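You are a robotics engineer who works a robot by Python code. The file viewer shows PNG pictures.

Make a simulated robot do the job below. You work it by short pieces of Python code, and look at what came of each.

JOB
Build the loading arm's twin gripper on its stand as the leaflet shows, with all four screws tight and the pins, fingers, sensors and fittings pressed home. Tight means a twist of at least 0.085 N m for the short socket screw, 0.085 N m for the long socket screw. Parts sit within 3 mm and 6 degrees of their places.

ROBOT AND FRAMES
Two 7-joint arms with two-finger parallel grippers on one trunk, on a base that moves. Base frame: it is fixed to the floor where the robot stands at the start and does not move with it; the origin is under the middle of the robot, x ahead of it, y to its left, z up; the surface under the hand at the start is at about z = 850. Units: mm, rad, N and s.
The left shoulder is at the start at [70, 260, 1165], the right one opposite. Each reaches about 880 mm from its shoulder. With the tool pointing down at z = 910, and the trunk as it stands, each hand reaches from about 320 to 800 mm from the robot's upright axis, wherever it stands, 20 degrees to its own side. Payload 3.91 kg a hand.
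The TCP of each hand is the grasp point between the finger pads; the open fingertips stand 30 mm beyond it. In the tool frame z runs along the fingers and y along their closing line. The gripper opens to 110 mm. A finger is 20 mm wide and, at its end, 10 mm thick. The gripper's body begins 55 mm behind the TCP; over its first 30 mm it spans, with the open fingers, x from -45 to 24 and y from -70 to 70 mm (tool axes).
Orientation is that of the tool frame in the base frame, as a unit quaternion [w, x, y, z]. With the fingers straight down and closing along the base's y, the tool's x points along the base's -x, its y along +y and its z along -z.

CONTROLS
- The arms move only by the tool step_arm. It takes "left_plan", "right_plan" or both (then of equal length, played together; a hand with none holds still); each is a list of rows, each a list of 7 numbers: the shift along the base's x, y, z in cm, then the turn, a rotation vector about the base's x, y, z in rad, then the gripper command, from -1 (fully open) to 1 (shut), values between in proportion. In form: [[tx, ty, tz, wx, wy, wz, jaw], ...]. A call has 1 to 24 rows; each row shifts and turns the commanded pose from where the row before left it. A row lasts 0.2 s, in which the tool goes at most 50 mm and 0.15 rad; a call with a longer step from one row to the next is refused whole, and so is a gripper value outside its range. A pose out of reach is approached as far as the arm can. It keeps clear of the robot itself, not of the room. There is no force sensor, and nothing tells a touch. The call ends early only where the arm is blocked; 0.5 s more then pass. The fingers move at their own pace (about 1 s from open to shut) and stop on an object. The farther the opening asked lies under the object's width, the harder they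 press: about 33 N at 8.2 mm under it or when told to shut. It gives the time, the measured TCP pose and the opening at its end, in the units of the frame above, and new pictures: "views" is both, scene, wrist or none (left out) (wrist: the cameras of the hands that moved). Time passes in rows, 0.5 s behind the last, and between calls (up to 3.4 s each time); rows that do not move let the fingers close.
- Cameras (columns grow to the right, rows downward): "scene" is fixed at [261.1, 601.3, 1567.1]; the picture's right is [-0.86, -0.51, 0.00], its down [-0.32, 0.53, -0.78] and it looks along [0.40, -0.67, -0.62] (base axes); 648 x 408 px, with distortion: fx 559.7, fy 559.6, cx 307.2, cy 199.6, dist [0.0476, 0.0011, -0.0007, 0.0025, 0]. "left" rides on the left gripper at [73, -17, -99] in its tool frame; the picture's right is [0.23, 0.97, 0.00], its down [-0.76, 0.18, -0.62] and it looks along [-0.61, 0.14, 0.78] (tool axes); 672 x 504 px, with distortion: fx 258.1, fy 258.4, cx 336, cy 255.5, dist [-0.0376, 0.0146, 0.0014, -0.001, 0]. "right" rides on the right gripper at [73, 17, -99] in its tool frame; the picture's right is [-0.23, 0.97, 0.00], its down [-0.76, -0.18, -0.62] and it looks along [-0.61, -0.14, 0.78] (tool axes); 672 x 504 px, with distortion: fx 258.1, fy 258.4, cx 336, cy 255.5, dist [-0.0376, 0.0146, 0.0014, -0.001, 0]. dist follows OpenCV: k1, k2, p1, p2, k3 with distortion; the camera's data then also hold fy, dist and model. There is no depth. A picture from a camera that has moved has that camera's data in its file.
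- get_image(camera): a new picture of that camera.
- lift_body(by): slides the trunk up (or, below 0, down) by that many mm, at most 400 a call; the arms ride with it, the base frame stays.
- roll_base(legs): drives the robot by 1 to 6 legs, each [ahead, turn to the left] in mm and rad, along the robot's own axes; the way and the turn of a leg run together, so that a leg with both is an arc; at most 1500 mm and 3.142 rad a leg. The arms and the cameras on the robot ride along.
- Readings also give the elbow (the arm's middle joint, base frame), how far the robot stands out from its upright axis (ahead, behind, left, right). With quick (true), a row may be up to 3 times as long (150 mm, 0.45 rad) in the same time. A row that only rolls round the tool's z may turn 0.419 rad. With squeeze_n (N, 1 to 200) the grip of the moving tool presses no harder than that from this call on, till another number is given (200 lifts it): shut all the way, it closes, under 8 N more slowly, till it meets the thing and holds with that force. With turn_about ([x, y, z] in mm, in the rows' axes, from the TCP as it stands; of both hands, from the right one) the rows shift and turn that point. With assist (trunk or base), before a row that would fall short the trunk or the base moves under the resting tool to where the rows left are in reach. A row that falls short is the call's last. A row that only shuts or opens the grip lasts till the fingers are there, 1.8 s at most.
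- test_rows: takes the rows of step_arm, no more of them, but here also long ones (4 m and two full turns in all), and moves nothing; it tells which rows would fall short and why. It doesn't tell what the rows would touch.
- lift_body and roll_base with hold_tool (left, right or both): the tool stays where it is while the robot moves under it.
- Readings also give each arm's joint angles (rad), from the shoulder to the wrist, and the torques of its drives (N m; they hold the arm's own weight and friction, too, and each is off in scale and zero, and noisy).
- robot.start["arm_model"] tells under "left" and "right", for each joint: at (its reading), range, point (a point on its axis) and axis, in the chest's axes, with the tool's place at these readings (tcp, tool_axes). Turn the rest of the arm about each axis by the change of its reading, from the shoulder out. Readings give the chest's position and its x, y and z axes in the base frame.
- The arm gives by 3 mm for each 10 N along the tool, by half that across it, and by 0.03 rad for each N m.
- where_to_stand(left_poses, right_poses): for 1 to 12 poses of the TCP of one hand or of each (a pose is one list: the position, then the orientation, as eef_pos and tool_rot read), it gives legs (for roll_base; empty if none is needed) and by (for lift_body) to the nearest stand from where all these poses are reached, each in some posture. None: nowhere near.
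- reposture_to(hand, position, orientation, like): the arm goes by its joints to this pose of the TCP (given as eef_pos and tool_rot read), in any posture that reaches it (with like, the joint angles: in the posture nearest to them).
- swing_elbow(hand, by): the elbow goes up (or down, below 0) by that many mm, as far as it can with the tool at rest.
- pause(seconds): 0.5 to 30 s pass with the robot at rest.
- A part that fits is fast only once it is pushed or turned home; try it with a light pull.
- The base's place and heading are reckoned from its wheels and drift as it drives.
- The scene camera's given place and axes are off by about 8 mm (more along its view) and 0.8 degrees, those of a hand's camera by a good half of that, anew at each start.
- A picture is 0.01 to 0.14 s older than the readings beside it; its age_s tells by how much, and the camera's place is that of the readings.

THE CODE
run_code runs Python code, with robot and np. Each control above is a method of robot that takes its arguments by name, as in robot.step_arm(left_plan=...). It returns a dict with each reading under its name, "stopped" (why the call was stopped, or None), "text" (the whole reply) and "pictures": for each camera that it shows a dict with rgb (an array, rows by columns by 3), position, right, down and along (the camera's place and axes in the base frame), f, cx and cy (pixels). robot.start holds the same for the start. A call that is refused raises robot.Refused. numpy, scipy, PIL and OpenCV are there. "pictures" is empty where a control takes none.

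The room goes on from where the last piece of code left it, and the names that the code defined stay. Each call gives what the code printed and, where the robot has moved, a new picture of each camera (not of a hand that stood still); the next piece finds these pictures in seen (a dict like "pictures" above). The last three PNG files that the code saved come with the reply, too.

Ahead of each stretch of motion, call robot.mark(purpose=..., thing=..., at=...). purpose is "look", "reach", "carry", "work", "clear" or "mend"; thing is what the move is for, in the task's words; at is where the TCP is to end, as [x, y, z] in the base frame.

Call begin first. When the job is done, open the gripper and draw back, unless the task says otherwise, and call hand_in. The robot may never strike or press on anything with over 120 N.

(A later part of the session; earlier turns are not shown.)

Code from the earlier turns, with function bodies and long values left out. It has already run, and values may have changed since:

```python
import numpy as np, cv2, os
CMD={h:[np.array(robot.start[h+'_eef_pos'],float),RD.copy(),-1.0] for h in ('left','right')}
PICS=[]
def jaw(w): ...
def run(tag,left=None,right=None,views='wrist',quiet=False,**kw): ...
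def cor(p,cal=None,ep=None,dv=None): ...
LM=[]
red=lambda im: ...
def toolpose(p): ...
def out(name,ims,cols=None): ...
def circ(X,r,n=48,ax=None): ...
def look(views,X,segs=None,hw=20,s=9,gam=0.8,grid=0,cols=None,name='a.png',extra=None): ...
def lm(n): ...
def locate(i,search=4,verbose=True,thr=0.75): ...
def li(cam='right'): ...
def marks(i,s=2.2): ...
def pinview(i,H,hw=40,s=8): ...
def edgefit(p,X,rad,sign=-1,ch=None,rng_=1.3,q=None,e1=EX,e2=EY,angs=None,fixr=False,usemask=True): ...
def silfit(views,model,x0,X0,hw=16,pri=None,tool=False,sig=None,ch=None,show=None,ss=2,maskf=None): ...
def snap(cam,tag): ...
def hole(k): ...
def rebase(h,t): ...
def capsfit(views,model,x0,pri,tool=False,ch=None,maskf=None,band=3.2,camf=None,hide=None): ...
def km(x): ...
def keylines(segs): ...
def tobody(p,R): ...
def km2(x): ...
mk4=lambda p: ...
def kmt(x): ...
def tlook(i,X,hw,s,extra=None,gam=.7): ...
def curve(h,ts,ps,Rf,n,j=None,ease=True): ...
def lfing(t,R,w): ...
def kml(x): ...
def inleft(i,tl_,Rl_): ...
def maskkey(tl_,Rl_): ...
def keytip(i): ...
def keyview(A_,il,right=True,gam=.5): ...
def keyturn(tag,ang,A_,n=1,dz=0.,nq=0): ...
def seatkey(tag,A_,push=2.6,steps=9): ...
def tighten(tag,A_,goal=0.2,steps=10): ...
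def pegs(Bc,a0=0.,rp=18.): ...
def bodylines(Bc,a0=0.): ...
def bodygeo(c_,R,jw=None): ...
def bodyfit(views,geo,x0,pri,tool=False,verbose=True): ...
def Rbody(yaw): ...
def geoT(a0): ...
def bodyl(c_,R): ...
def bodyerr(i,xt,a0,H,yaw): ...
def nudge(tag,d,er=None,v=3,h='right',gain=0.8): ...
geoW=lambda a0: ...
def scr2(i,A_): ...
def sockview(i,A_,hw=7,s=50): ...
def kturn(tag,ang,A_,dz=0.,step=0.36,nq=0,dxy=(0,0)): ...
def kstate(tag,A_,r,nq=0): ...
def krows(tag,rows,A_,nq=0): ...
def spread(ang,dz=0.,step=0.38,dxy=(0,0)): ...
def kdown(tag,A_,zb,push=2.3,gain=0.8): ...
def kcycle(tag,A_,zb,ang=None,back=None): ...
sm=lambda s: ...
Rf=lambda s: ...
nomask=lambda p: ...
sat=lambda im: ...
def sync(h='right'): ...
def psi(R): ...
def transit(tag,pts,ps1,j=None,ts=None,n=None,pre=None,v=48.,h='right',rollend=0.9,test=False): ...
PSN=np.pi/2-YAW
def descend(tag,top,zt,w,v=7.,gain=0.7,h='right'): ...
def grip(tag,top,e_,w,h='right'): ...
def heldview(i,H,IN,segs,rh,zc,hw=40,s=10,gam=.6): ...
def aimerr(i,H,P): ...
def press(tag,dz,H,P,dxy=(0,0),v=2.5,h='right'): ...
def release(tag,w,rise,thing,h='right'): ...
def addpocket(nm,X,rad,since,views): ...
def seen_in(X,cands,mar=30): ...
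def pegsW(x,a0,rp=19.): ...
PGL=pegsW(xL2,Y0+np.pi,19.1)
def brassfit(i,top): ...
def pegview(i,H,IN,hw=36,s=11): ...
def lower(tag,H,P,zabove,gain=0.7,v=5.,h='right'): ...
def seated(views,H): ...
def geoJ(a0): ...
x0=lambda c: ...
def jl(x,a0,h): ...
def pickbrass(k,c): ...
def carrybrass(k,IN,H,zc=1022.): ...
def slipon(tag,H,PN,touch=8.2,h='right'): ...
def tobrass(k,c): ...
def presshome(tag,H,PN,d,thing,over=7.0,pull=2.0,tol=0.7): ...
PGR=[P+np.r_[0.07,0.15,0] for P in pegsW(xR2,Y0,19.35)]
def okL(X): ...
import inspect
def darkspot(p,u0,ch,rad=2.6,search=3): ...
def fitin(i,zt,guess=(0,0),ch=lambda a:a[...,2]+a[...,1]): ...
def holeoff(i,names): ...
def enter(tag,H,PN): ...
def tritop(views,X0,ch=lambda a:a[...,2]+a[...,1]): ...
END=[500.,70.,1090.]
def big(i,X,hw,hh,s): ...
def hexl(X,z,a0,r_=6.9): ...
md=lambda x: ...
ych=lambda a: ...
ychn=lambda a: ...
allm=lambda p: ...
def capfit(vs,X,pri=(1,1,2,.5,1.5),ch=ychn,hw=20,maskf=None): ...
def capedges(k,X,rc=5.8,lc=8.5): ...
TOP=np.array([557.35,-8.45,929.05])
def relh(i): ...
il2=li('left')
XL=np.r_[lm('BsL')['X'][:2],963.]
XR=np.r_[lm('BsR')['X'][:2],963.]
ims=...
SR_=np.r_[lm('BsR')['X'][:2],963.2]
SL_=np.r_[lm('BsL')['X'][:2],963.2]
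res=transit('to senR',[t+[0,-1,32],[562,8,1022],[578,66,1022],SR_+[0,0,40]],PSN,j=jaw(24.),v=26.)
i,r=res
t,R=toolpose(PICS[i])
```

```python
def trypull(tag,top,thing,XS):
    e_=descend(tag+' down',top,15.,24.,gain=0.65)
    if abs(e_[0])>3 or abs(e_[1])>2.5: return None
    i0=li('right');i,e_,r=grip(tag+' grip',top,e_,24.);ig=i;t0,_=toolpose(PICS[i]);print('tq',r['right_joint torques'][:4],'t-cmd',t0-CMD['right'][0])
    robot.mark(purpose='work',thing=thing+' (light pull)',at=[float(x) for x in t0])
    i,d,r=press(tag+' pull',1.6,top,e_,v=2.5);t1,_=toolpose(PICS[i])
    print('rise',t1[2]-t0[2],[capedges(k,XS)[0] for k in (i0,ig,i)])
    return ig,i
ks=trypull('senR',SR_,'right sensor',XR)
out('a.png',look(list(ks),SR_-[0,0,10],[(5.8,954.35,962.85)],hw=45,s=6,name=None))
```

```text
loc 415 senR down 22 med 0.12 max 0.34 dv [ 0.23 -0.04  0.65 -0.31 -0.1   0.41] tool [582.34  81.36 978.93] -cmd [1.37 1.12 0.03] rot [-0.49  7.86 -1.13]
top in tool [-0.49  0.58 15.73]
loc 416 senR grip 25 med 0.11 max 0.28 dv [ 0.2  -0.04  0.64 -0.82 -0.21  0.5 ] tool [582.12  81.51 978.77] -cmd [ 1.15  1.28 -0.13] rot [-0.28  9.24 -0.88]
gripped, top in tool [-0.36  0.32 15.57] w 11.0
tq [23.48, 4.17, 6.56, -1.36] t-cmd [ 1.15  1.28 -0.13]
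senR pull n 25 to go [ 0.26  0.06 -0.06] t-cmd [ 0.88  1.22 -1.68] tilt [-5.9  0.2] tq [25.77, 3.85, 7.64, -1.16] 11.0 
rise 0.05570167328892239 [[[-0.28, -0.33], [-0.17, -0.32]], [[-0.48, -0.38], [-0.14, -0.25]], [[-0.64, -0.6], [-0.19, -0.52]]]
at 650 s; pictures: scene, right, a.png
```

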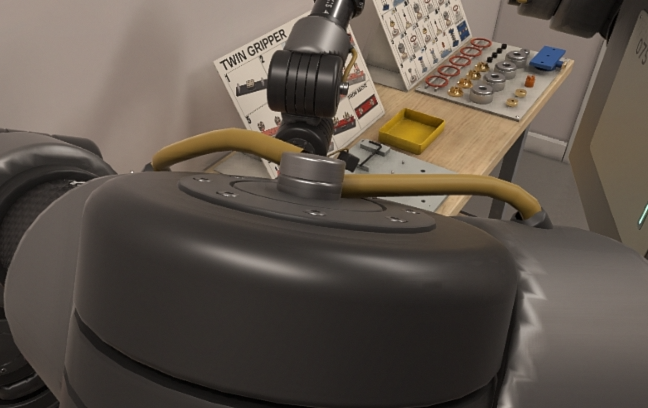

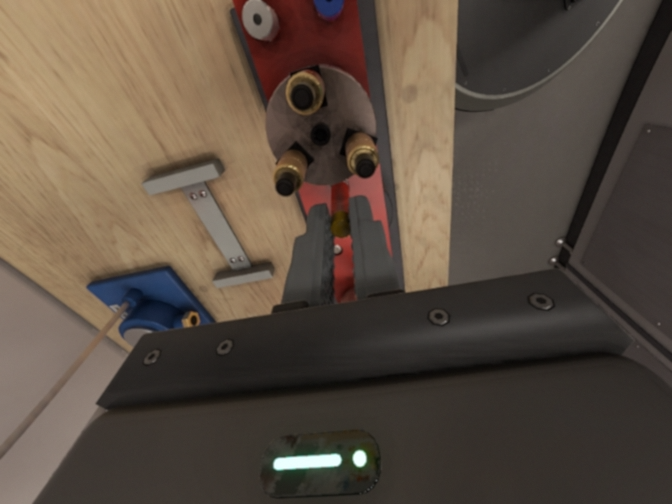

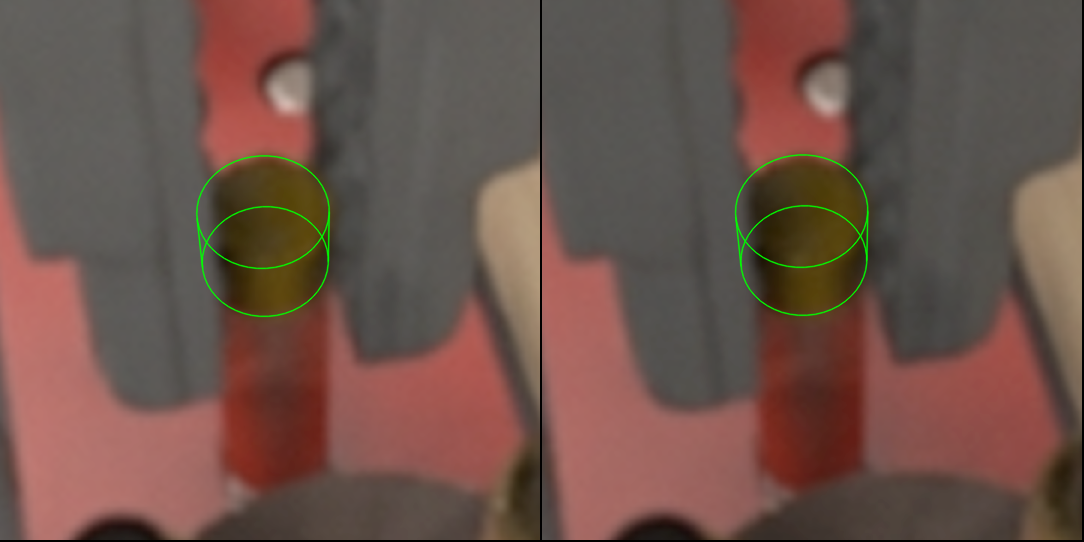

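```python
snap('right','senR held');i=li('right');t,R=locate(i,verbose=False);print(t,capedges(i,XR))
def easeoff(dz,rise,w): 
    j=jaw(w);return [[0,0,-dz/10,0,0,0,1.],[0,0,0,0,0,0,1.],[0,0,0,0,0,0,j]]+[[0,0,rise*k/10,0,0,0,j] for k in (.3,.7)]
robot.mark(purpose='clear',thing='right sensor',at=[582.,81.5,1003.])
r=run('senR off',right=easeoff(1.6,24.,24.),quiet=True);i=li('right');locate(i);print(capedges(i,XR),capedges(i,XL))
t,R=sync()
robot.mark(purpose='reach',thing='left sensor',at=[588.9,161.6,979.0])
i,r=transit('to senL',[[585,120,1005],SL_+[0,-1,39.5]],PSN,j=jaw(24.),v=26.)
t,R=toolpose(PICS[i]);print('top in tool',R.T@(SL_-t),capedges(i,XL))
ks=trypull('senL',SL_,'left sensor',XL)
out('a.png',look(list(ks),SL_-[0,0,10],[(5.8,954.35,962.85)],hw=45,s=6,name=None))
```

```text
[581.87  81.47 978.83] ([[-0.62, -0.61], [-0.07, -0.35]], np.float64(0.63))
loc 419 senR off 23 med 0.09 max 0.26 dv [ 0.76  0.54  0.39  1.01 -1.15  1.58] tool [ 582.36   82.55 1002.06] -cmd [ 1.39  2.31 -0.85] rot [ 2.95  1.81 -1.31]
([[-0.16, 0.39], [-0.37, -0.22]], np.float64(0.52)) ([[-1.68, -1.54], [-0.09, -0.04]], np.float64(1.1))
right max step 1.79 0.0
to senL right cmd [ 588.9  160.6 1002.7] d [0.3 1.  1. ] dr(mrad) [-4.  7. -1.] w 23.8 q [ 1.74  0.   -1.99  1.54 -1.16  0.19  1.97] camd [0.12 0.55 1.5 ]
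loc 420 to senL 21 med 0.10 max 0.43 dv [ 0.8   0.11 -0.22  0.35 -1.63  1.  ] tool [ 589.29  160.13 1003.69] -cmd [ 0.41 -0.43  0.99] rot [-2.19  4.41 -1.13]
top in tool [-1.49  0.37 40.49] ([[1.84, -0.08], [-1.34, -0.64]], np.float64(0.52))
loc 421 senL down 15 med 0.10 max 0.31 dv [ 0.86  0.58 -0.64 -0.   -0.44  0.29] tool [588.15 160.66 978.24] -cmd [-0.46 -0.83  1.03] rot [-3.96  7.67 -1.73]
top in tool [-1.   -0.71 15.04]
loc 422 senL grip 23 med 0.09 max 0.38 dv [ 0.72  0.5   0.06  0.12 -1.28  1.  ] tool [588.23 161.22 977.95] -cmd [-0.38 -0.26  0.73] rot [-11.58   3.13  -1.44]
gripped, top in tool [-0.54 -0.6  14.74] w 10.6
tq [24.1, 4.33, 6.38, -1.46] t-cmd [-0.38 -0.26  0.73]
senL pull n 24 to go [-0.29  0.26  0.14] t-cmd [-0.07 -0.56 -1.01] tilt [-1.2 -7.7] tq [25.81, 5.02, 7.1, -0.6] 10.6 
rise -0.1416486343159704 [[[-0.21, -0.85], [-1.16, -0.66]], [[-0.46, -1.47], [-0.76, -0.41]], [[-0.75, -1.72], [-1.51, -1.1]]]
at 656 s; pictures: scene, right, a.png
```

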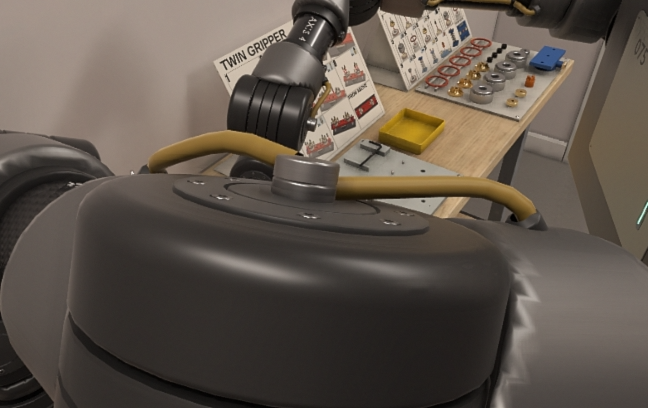

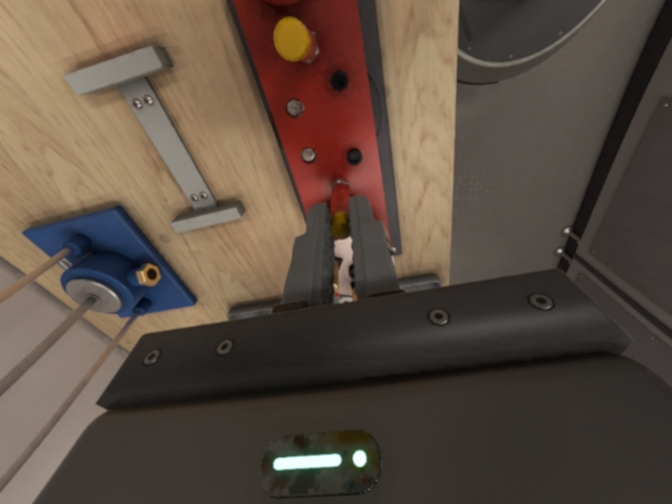

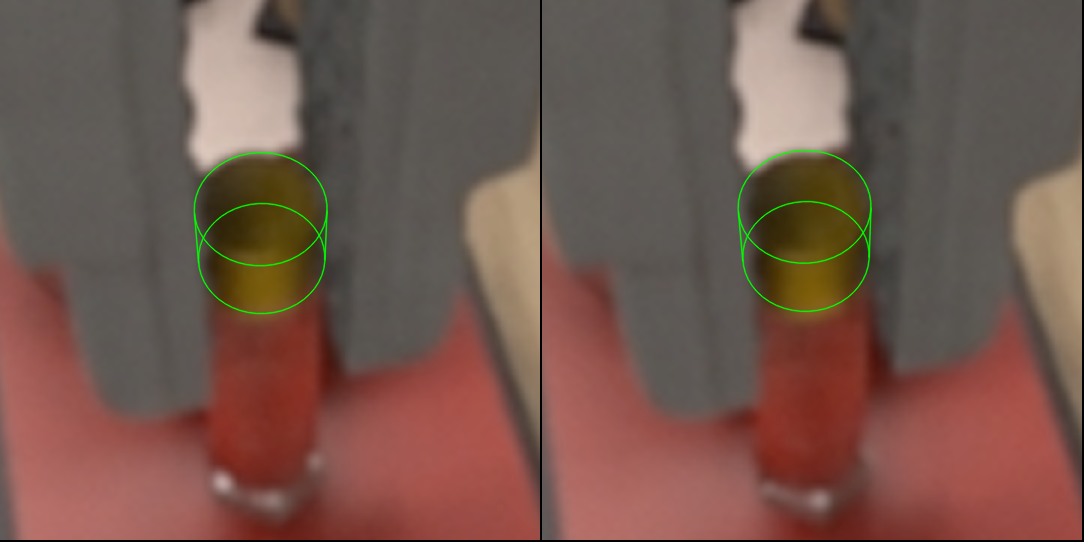

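```python
snap('right','senL held');i=li('right');t,R=locate(i,verbose=False);print(t,capedges(i,XL))
robot.mark(purpose='clear',thing='left sensor',at=[588.3,161.,1012.])
r=run('senL off',right=easeoff(1.6,34.,24.),quiet=True);i=li('right');locate(i);print(capedges(i,XL))
t,R=sync()
robot.mark(purpose='clear',thing='twin gripper',at=END)
i,r=transit('draw back 2',[[578,150,1040],END],PSN,j=jaw(80.),v=36.)
robot.pause(seconds=3);snap('right','end');i=li('right');locate(i);snap('left','end');il3=li('left');locate(il3)
print('sensors now',capedges(i,XL),capedges(i,XR),capedges(il3,XL));print('sensors before',capedges(392,XL),capedges(392,XR),capedges(413,XL))
for n,vs in (('BnearR',[412,i]),('BfarR',[412,i]),('BnearL',[391,il3]),('BfarL',[391,il3])): print(n,tritop(vs,lm(n)['X']+[0,0,21.3]))
md2=lambda x:[(np.r_[x[:2],x[2]-9.3],x[:3],3.7)]
for Pp in PGR: print('tip R',silfit([i],md2,np.r_[Pp[:2],977.5],np.r_[Pp[:2],973],hw=22,pri=np.array([.15,.15,2.]),ch=red))
for Pp in PGL: print('tip L',silfit([il3],md2,np.r_[Pp[:2],977.5],np.r_[Pp[:2],973],hw=22,pri=np.array([.15,.15,2.]),ch=red))
out('a.png',[big(i,[585,110,925],90,140,3.6),big(il3,[590,190,925],90,140,3.6)])
```

```text
[588.57 160.92 977.82] ([[-0.72, -1.45], [-1.47, -1.05]], np.float64(0.63))
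loc 425 senL off 21 med 0.06 max 0.55 dv [ 1.08  0.17 -0.06  0.13 -2.03  0.76] tool [ 588.2   161.44 1014.19] -cmd [-0.41 -0.04  2.98] rot [-8.92  3.09 -2.38]
([[3.34, 0.56], [-1.09, -0.45]], np.float64(0.48))
right max step 3.24 0.0
draw back 2 right cmd [ 500.   70. 1090.] d [ 2.7  2.1 -0.9] dr(mrad) [ 3. -0.  8.] w 79.7 q [ 1.91  0.19 -1.82  2.16 -1.23  0.18  2.38] camd [ 3.39  1.91 -2.  ]
loc 426 draw back 2 30 med 0.09 max 0.45 dv [0.09 0.2  0.13 0.36 0.18 0.36] tool [ 502.15   71.5  1088.89] -cmd [ 2.15  1.5  -1.11] rot [ 4.37 -0.14  5.98]
loc 427 end 30 med 0.08 max 0.62 dv [-0.17 -0.01 -0.03  0.08  1.01  0.39] tool [ 501.48   71.11 1088.64] -cmd [ 1.48  1.11 -1.36] rot [3.57 1.47 6.04]
loc 428 end 26 med 0.11 max 1.00 dv [ 0.48  0.92  0.39  1.08 -0.36  0.36] tool [ 539.93  517.78 1114.67] -cmd [ 2.03 -2.72  0.17] rot [-1.98 -1.91 -4.25]
sensors now ([[0.41, 0.06], [0.52, 0.16]], np.float64(0.86)) ([[-0.13, -0.33], [0.72, 0.38]], np.float64(0.57)) ([[0.35, 0.3], [0.62, 0.44]], np.float64(1.57))
sensors before ([[0.49, 0.13], [0.59, 0.15]], np.float64(0.87)) ([[-0.03, -0.29], [0.62, 0.37]], np.float64(0.59)) ([[0.59, 0.53], [0.6, 0.52]], np.float64(1.57))
BnearR (array([557.4 ,  -8.34, 928.67]), np.float64(0.2553199066373111))
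BfarR (array([589.29, -11.25, 928.76]), np.float64(0.1999653887801287))
BnearL (array([581.13, 254.53, 928.77]), np.float64(0.1137928551916616))
BfarL (array([613.  , 251.71, 928.7 ]), np.float64(0.04684388818134266))
tip R (array([575.79,  18.76, 978.09]), np.float64(1.54))
tip R (array([595.45,  46.45, 977.45]), np.float64(1.11))
tip R (array([562.05,  49.48, 977.23]), np.float64(1.31))
tip L (array([594.1 , 224.27, 977.23]), np.float64(3.19))
tip L (array([575.11, 197.23, 977.64]), np.float64(1.96))
tip L (array([608.6 , 194.25, 977.64]), np.float64(2.82))
at 663 s; pictures: scene, right, a.png
```

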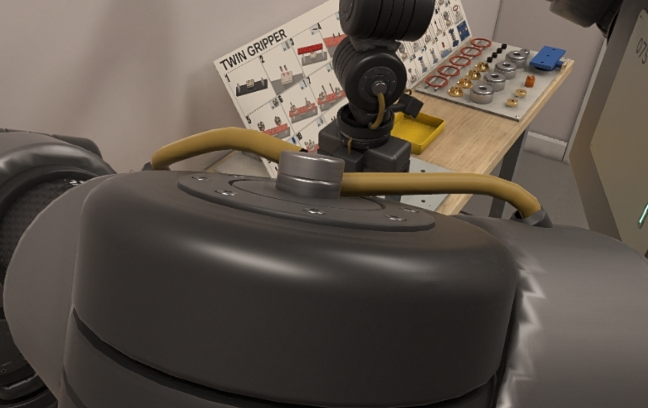

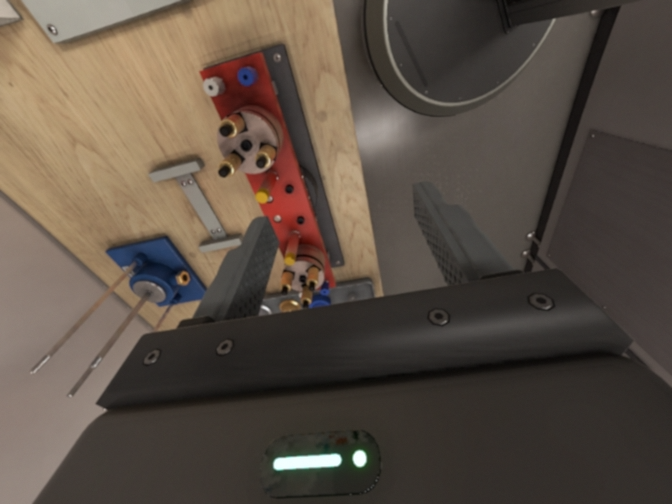

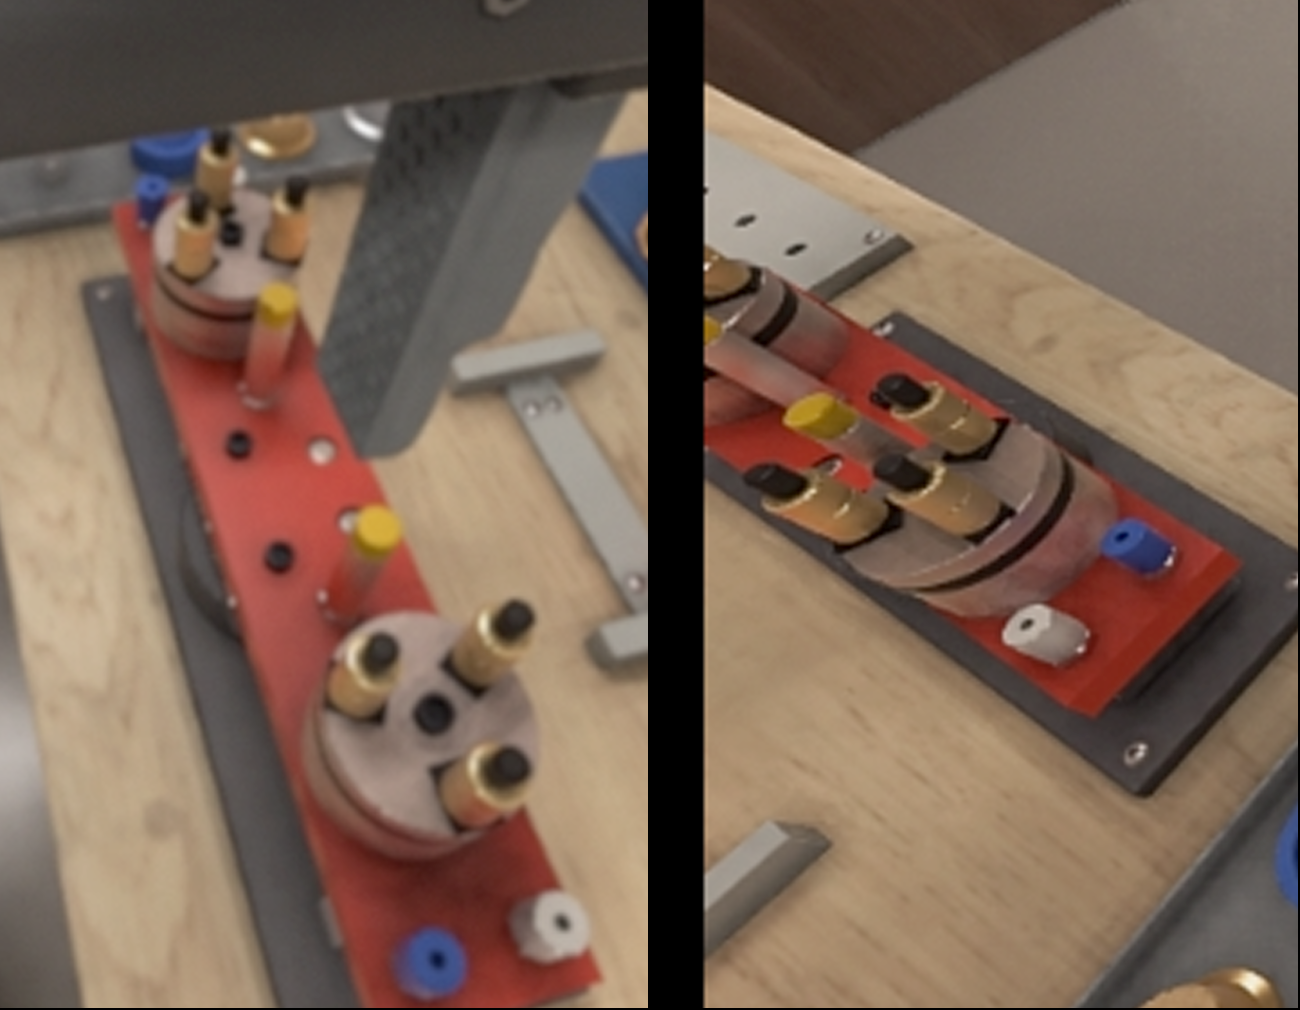

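```python
print([(k,p['cam'][0],p['tag']) for k,p in enumerate(PICS) if k<62])
print([(l.get('name'),l['X'].round(2),l.get('rad'),l.get('since'),l.get('until')) for l in LM if l.get('name') and ('pin' in l['name'].lower() or l['name'] in ('BpL','BpR') or l['name'].startswith('f') and not l['name'].startswith('fit'))])
ims=[]
for Pp in PGR: ims+=look([414,419,420,427],np.r_[Pp[:2],968],[(7,946.9,968.4),(3.7,968.4,977.7)],hw=26,s=6,name=None)
out('a.png',ims,4)
```

```text
[(0, 'l', 'start'), (1, 'r', 'start'), (2, 's', 'start'), (3, 'r', 'leaf1'), (4, 'r', 'leaf1b'), (5, 'r', 'leaf2'), (6, 'r', 'lift'), (7, 'l', 'lift'), (8, 's', 'lift'), (9, 'r', 'repost'), (10, 's', 'repost'), (11, 'l', 'repost'), (12, 's', 'roll1'), (13, 'r', 'roll1'), (14, 'l', 'roll1'), (15, 'r', 'pin1a'), (16, 'r', 'pin1b'), (17, 'r', 'pin1g'), (18, 'r', 'pin1u'), (19, 'r', 'pin1u2'), (20, 'r', 'pin1c'), (21, 'r', 'pin1d'), (22, 'r', 'pin1e'), (23, 'r', 'pin1f'), (24, 'r', 'pin1h'), (25, 'r', 'pin1i'), (26, 'r', 'pin1j'), (27, 'r', 'pin1r'), (28, 'r', 'pin2a'), (29, 'r', 'pin2g'), (30, 'r', 'pin2u'), (31, 'r', 'pin2e'), (32, 'r', 'pin2f'), (33, 'r', 'pin2j'), (34, 'r', 'pin2k'), (35, 'r', 'pin2l'), (36, 'r', 'pin1k'), (37, 'r', 'pin1l'), (38, 'r', 'pin1m'), (39, 'r', 'bar_a'), (40, 'r', 'bar_g'), (41, 'r', 'bar_u'), (42, 'r', 'bar_b'), (43, 'r', 'bar_c'), (44, 'r', 'bar_d'), (45, 'r', 'bar_e'), (46, 'r', 'bar_r'), (47, 'r', 's1a'), (48, 'r', 's1b'), (49, 'r', 's1g'), (50, 'r', 's1c'), (51, 'r', 's1d'), (52, 'r', 's1e'), (53, 'r', 's1f'), (54, 'r', 's1h'), (55, 'r', 's1t1'), (56, 'r', 's1b1'), (57, 'r', 's1_2c'), (58, 'r', 's1_2t'), (59, 'r', 's1_2b'), (60, 'r', 's1_3c'), (61, 'r', 's1_3t')]
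[('farL', array([747.79, 239.16, 877.67]), 3.9, None, 39), ('farR', array([724.21, -23.67, 877.68]), 3.9, None, 39), ('holePinB', array([ 546.31, -342.23,  860.4 ]), 4.7, 18, None), ('holePinA', array([ 550.47, -296.43,  860.46]), 4.7, 110, None)]
at 663 s; pictures: a.png
```

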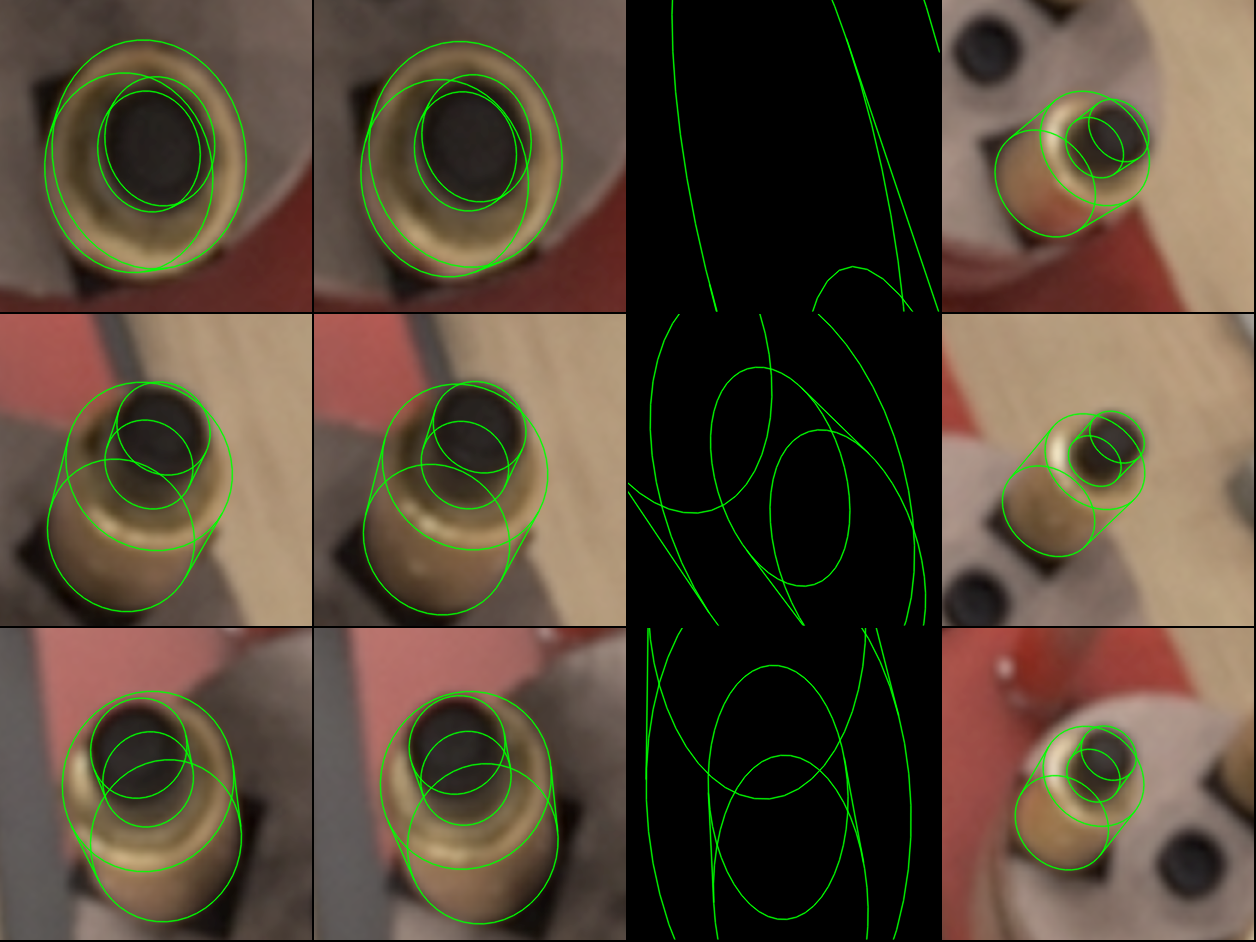

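```python
for Pp in PGR: print('tip',silfit([414,419,392,427],md2,np.r_[Pp[:2],977.5],np.r_[Pp[:2],973],hw=24,pri=np.array([.6,.6,2.]),ch=red),np.round(Pp[:2],2))
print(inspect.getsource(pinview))
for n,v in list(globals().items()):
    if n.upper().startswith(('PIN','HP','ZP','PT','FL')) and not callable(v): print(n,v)
ims=[]
for k_ in ('pL','pR'):
    X=hole(k_);print(k_,X)
    ims+=look([420,422,414,427],np.r_[X[:2],905],None,hw=18,s=9,name=None,extra=[circ(np.r_[X[:2],907.66],5.2)])
for k_ in ('pL','pR'):
    X=hole(k_)
    ims+=look([27,35,38,42],np.r_[X[:2],900],None,hw=24,s=6.75,name=None)
out('a.png',ims,4)
```

```text
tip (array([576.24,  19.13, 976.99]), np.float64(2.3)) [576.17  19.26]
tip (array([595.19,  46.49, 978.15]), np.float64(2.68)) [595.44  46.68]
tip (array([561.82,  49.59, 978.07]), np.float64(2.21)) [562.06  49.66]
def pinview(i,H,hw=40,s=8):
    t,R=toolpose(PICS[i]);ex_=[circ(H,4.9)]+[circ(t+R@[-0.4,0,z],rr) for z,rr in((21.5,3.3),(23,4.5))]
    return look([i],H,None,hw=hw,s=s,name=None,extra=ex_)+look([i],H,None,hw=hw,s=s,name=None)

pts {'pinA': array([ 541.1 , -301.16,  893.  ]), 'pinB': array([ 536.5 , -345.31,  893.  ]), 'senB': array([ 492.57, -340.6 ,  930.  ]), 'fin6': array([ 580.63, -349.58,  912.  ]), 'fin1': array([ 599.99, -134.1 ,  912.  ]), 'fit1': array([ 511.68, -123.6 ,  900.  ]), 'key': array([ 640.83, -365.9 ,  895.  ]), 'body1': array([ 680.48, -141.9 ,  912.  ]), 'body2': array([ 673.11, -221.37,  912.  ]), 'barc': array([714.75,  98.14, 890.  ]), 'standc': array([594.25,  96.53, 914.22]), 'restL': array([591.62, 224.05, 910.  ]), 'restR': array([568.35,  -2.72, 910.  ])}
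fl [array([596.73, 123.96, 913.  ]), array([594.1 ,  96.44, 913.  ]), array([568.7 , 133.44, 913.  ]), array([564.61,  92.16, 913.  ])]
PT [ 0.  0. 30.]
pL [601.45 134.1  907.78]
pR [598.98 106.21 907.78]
at 663 s; pictures: a.png
```

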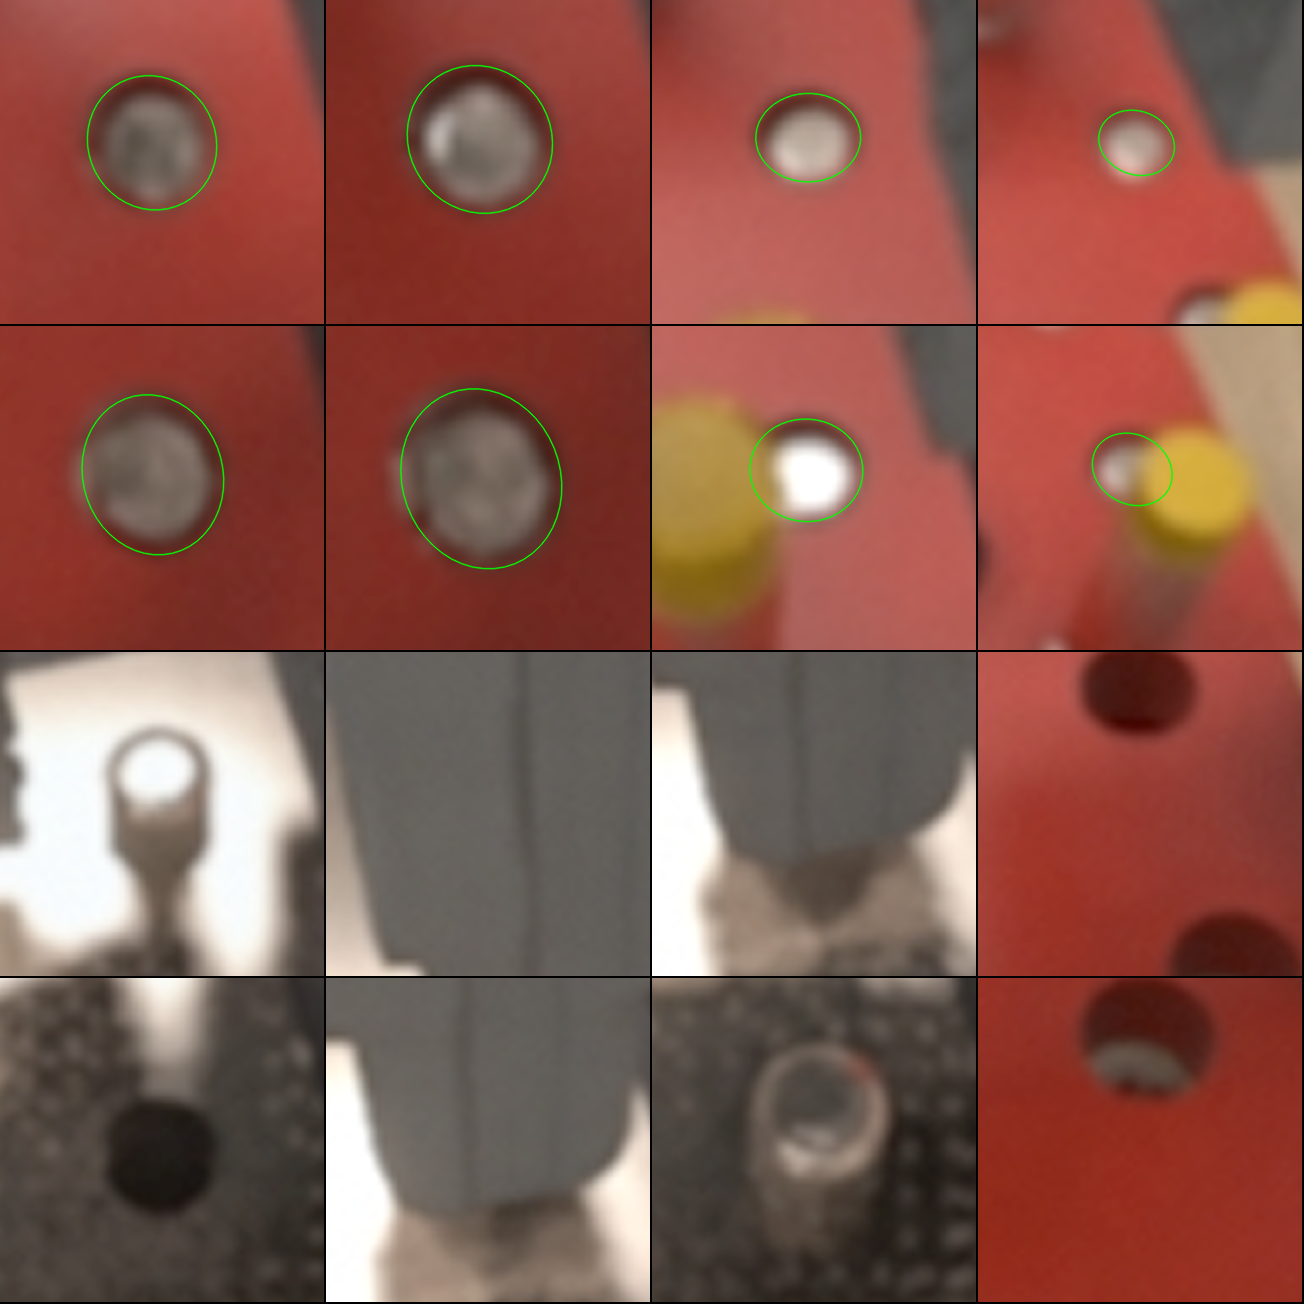

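```python
for k in (34,35,36,37,38): print(k,PICS[k]['tag'],(toolpose(PICS[k])[0]-[0,0,30]).round(2),'over',round(toolpose(PICS[k])[0][2]-PICS[k]['cmd']['right'][0][2],1))
for k_ in ('pL','pR'):
    X=np.r_[hole(k_)[:2],906.8]
    for k in (414,419,416,420,422):
        q=cor(PICS[k]);f_=edgefit(PICS[k],X,3.6,1,lambda a:a[...,1],usemask=False)
        if f_ is not None and f_[3]>.6:
            c_=q['position'];dr=(f_[0]-c_)/(c_[2]-906.8);o=(f_[0]-X)[:2]-[0.05,0.22]
            print(k_,k,'slope %.2f'%np.hypot(*dr[:2]),'r %.2f'%f_[1],'top %.2f'%(906.8+o@dr[:2]/(dr[:2]@dr[:2])))
```

```text
34 pin2k [599.97 105.46 912.54] over 1.0
35 pin2l [599.56 105.06 907.12] over 10.6
36 pin1k [602.66 136.48 910.73] over -0.8
37 pin1l [603.21 135.71 908.55] over 2.5
38 pin1m [602.85 135.81 907.06] over 10.6
pL 414 slope 0.64 r 3.85 top 906.01
pL 419 slope 0.66 r 3.83 top 906.05
pL 420 slope 0.27 r 3.92 top 905.11
pL 422 slope 0.31 r 3.92 top 905.66
pR 414 slope 0.50 r 3.42 top 906.03
pR 419 slope 0.52 r 3.37 top 906.27
pR 420 slope 0.17 r 3.93 top 905.96
pR 422 slope 0.20 r 3.94 top 906.74
at 663 s; pictures: none, as the robot has not moved
```

Request:
hand_in()

```text
Handed in.
```

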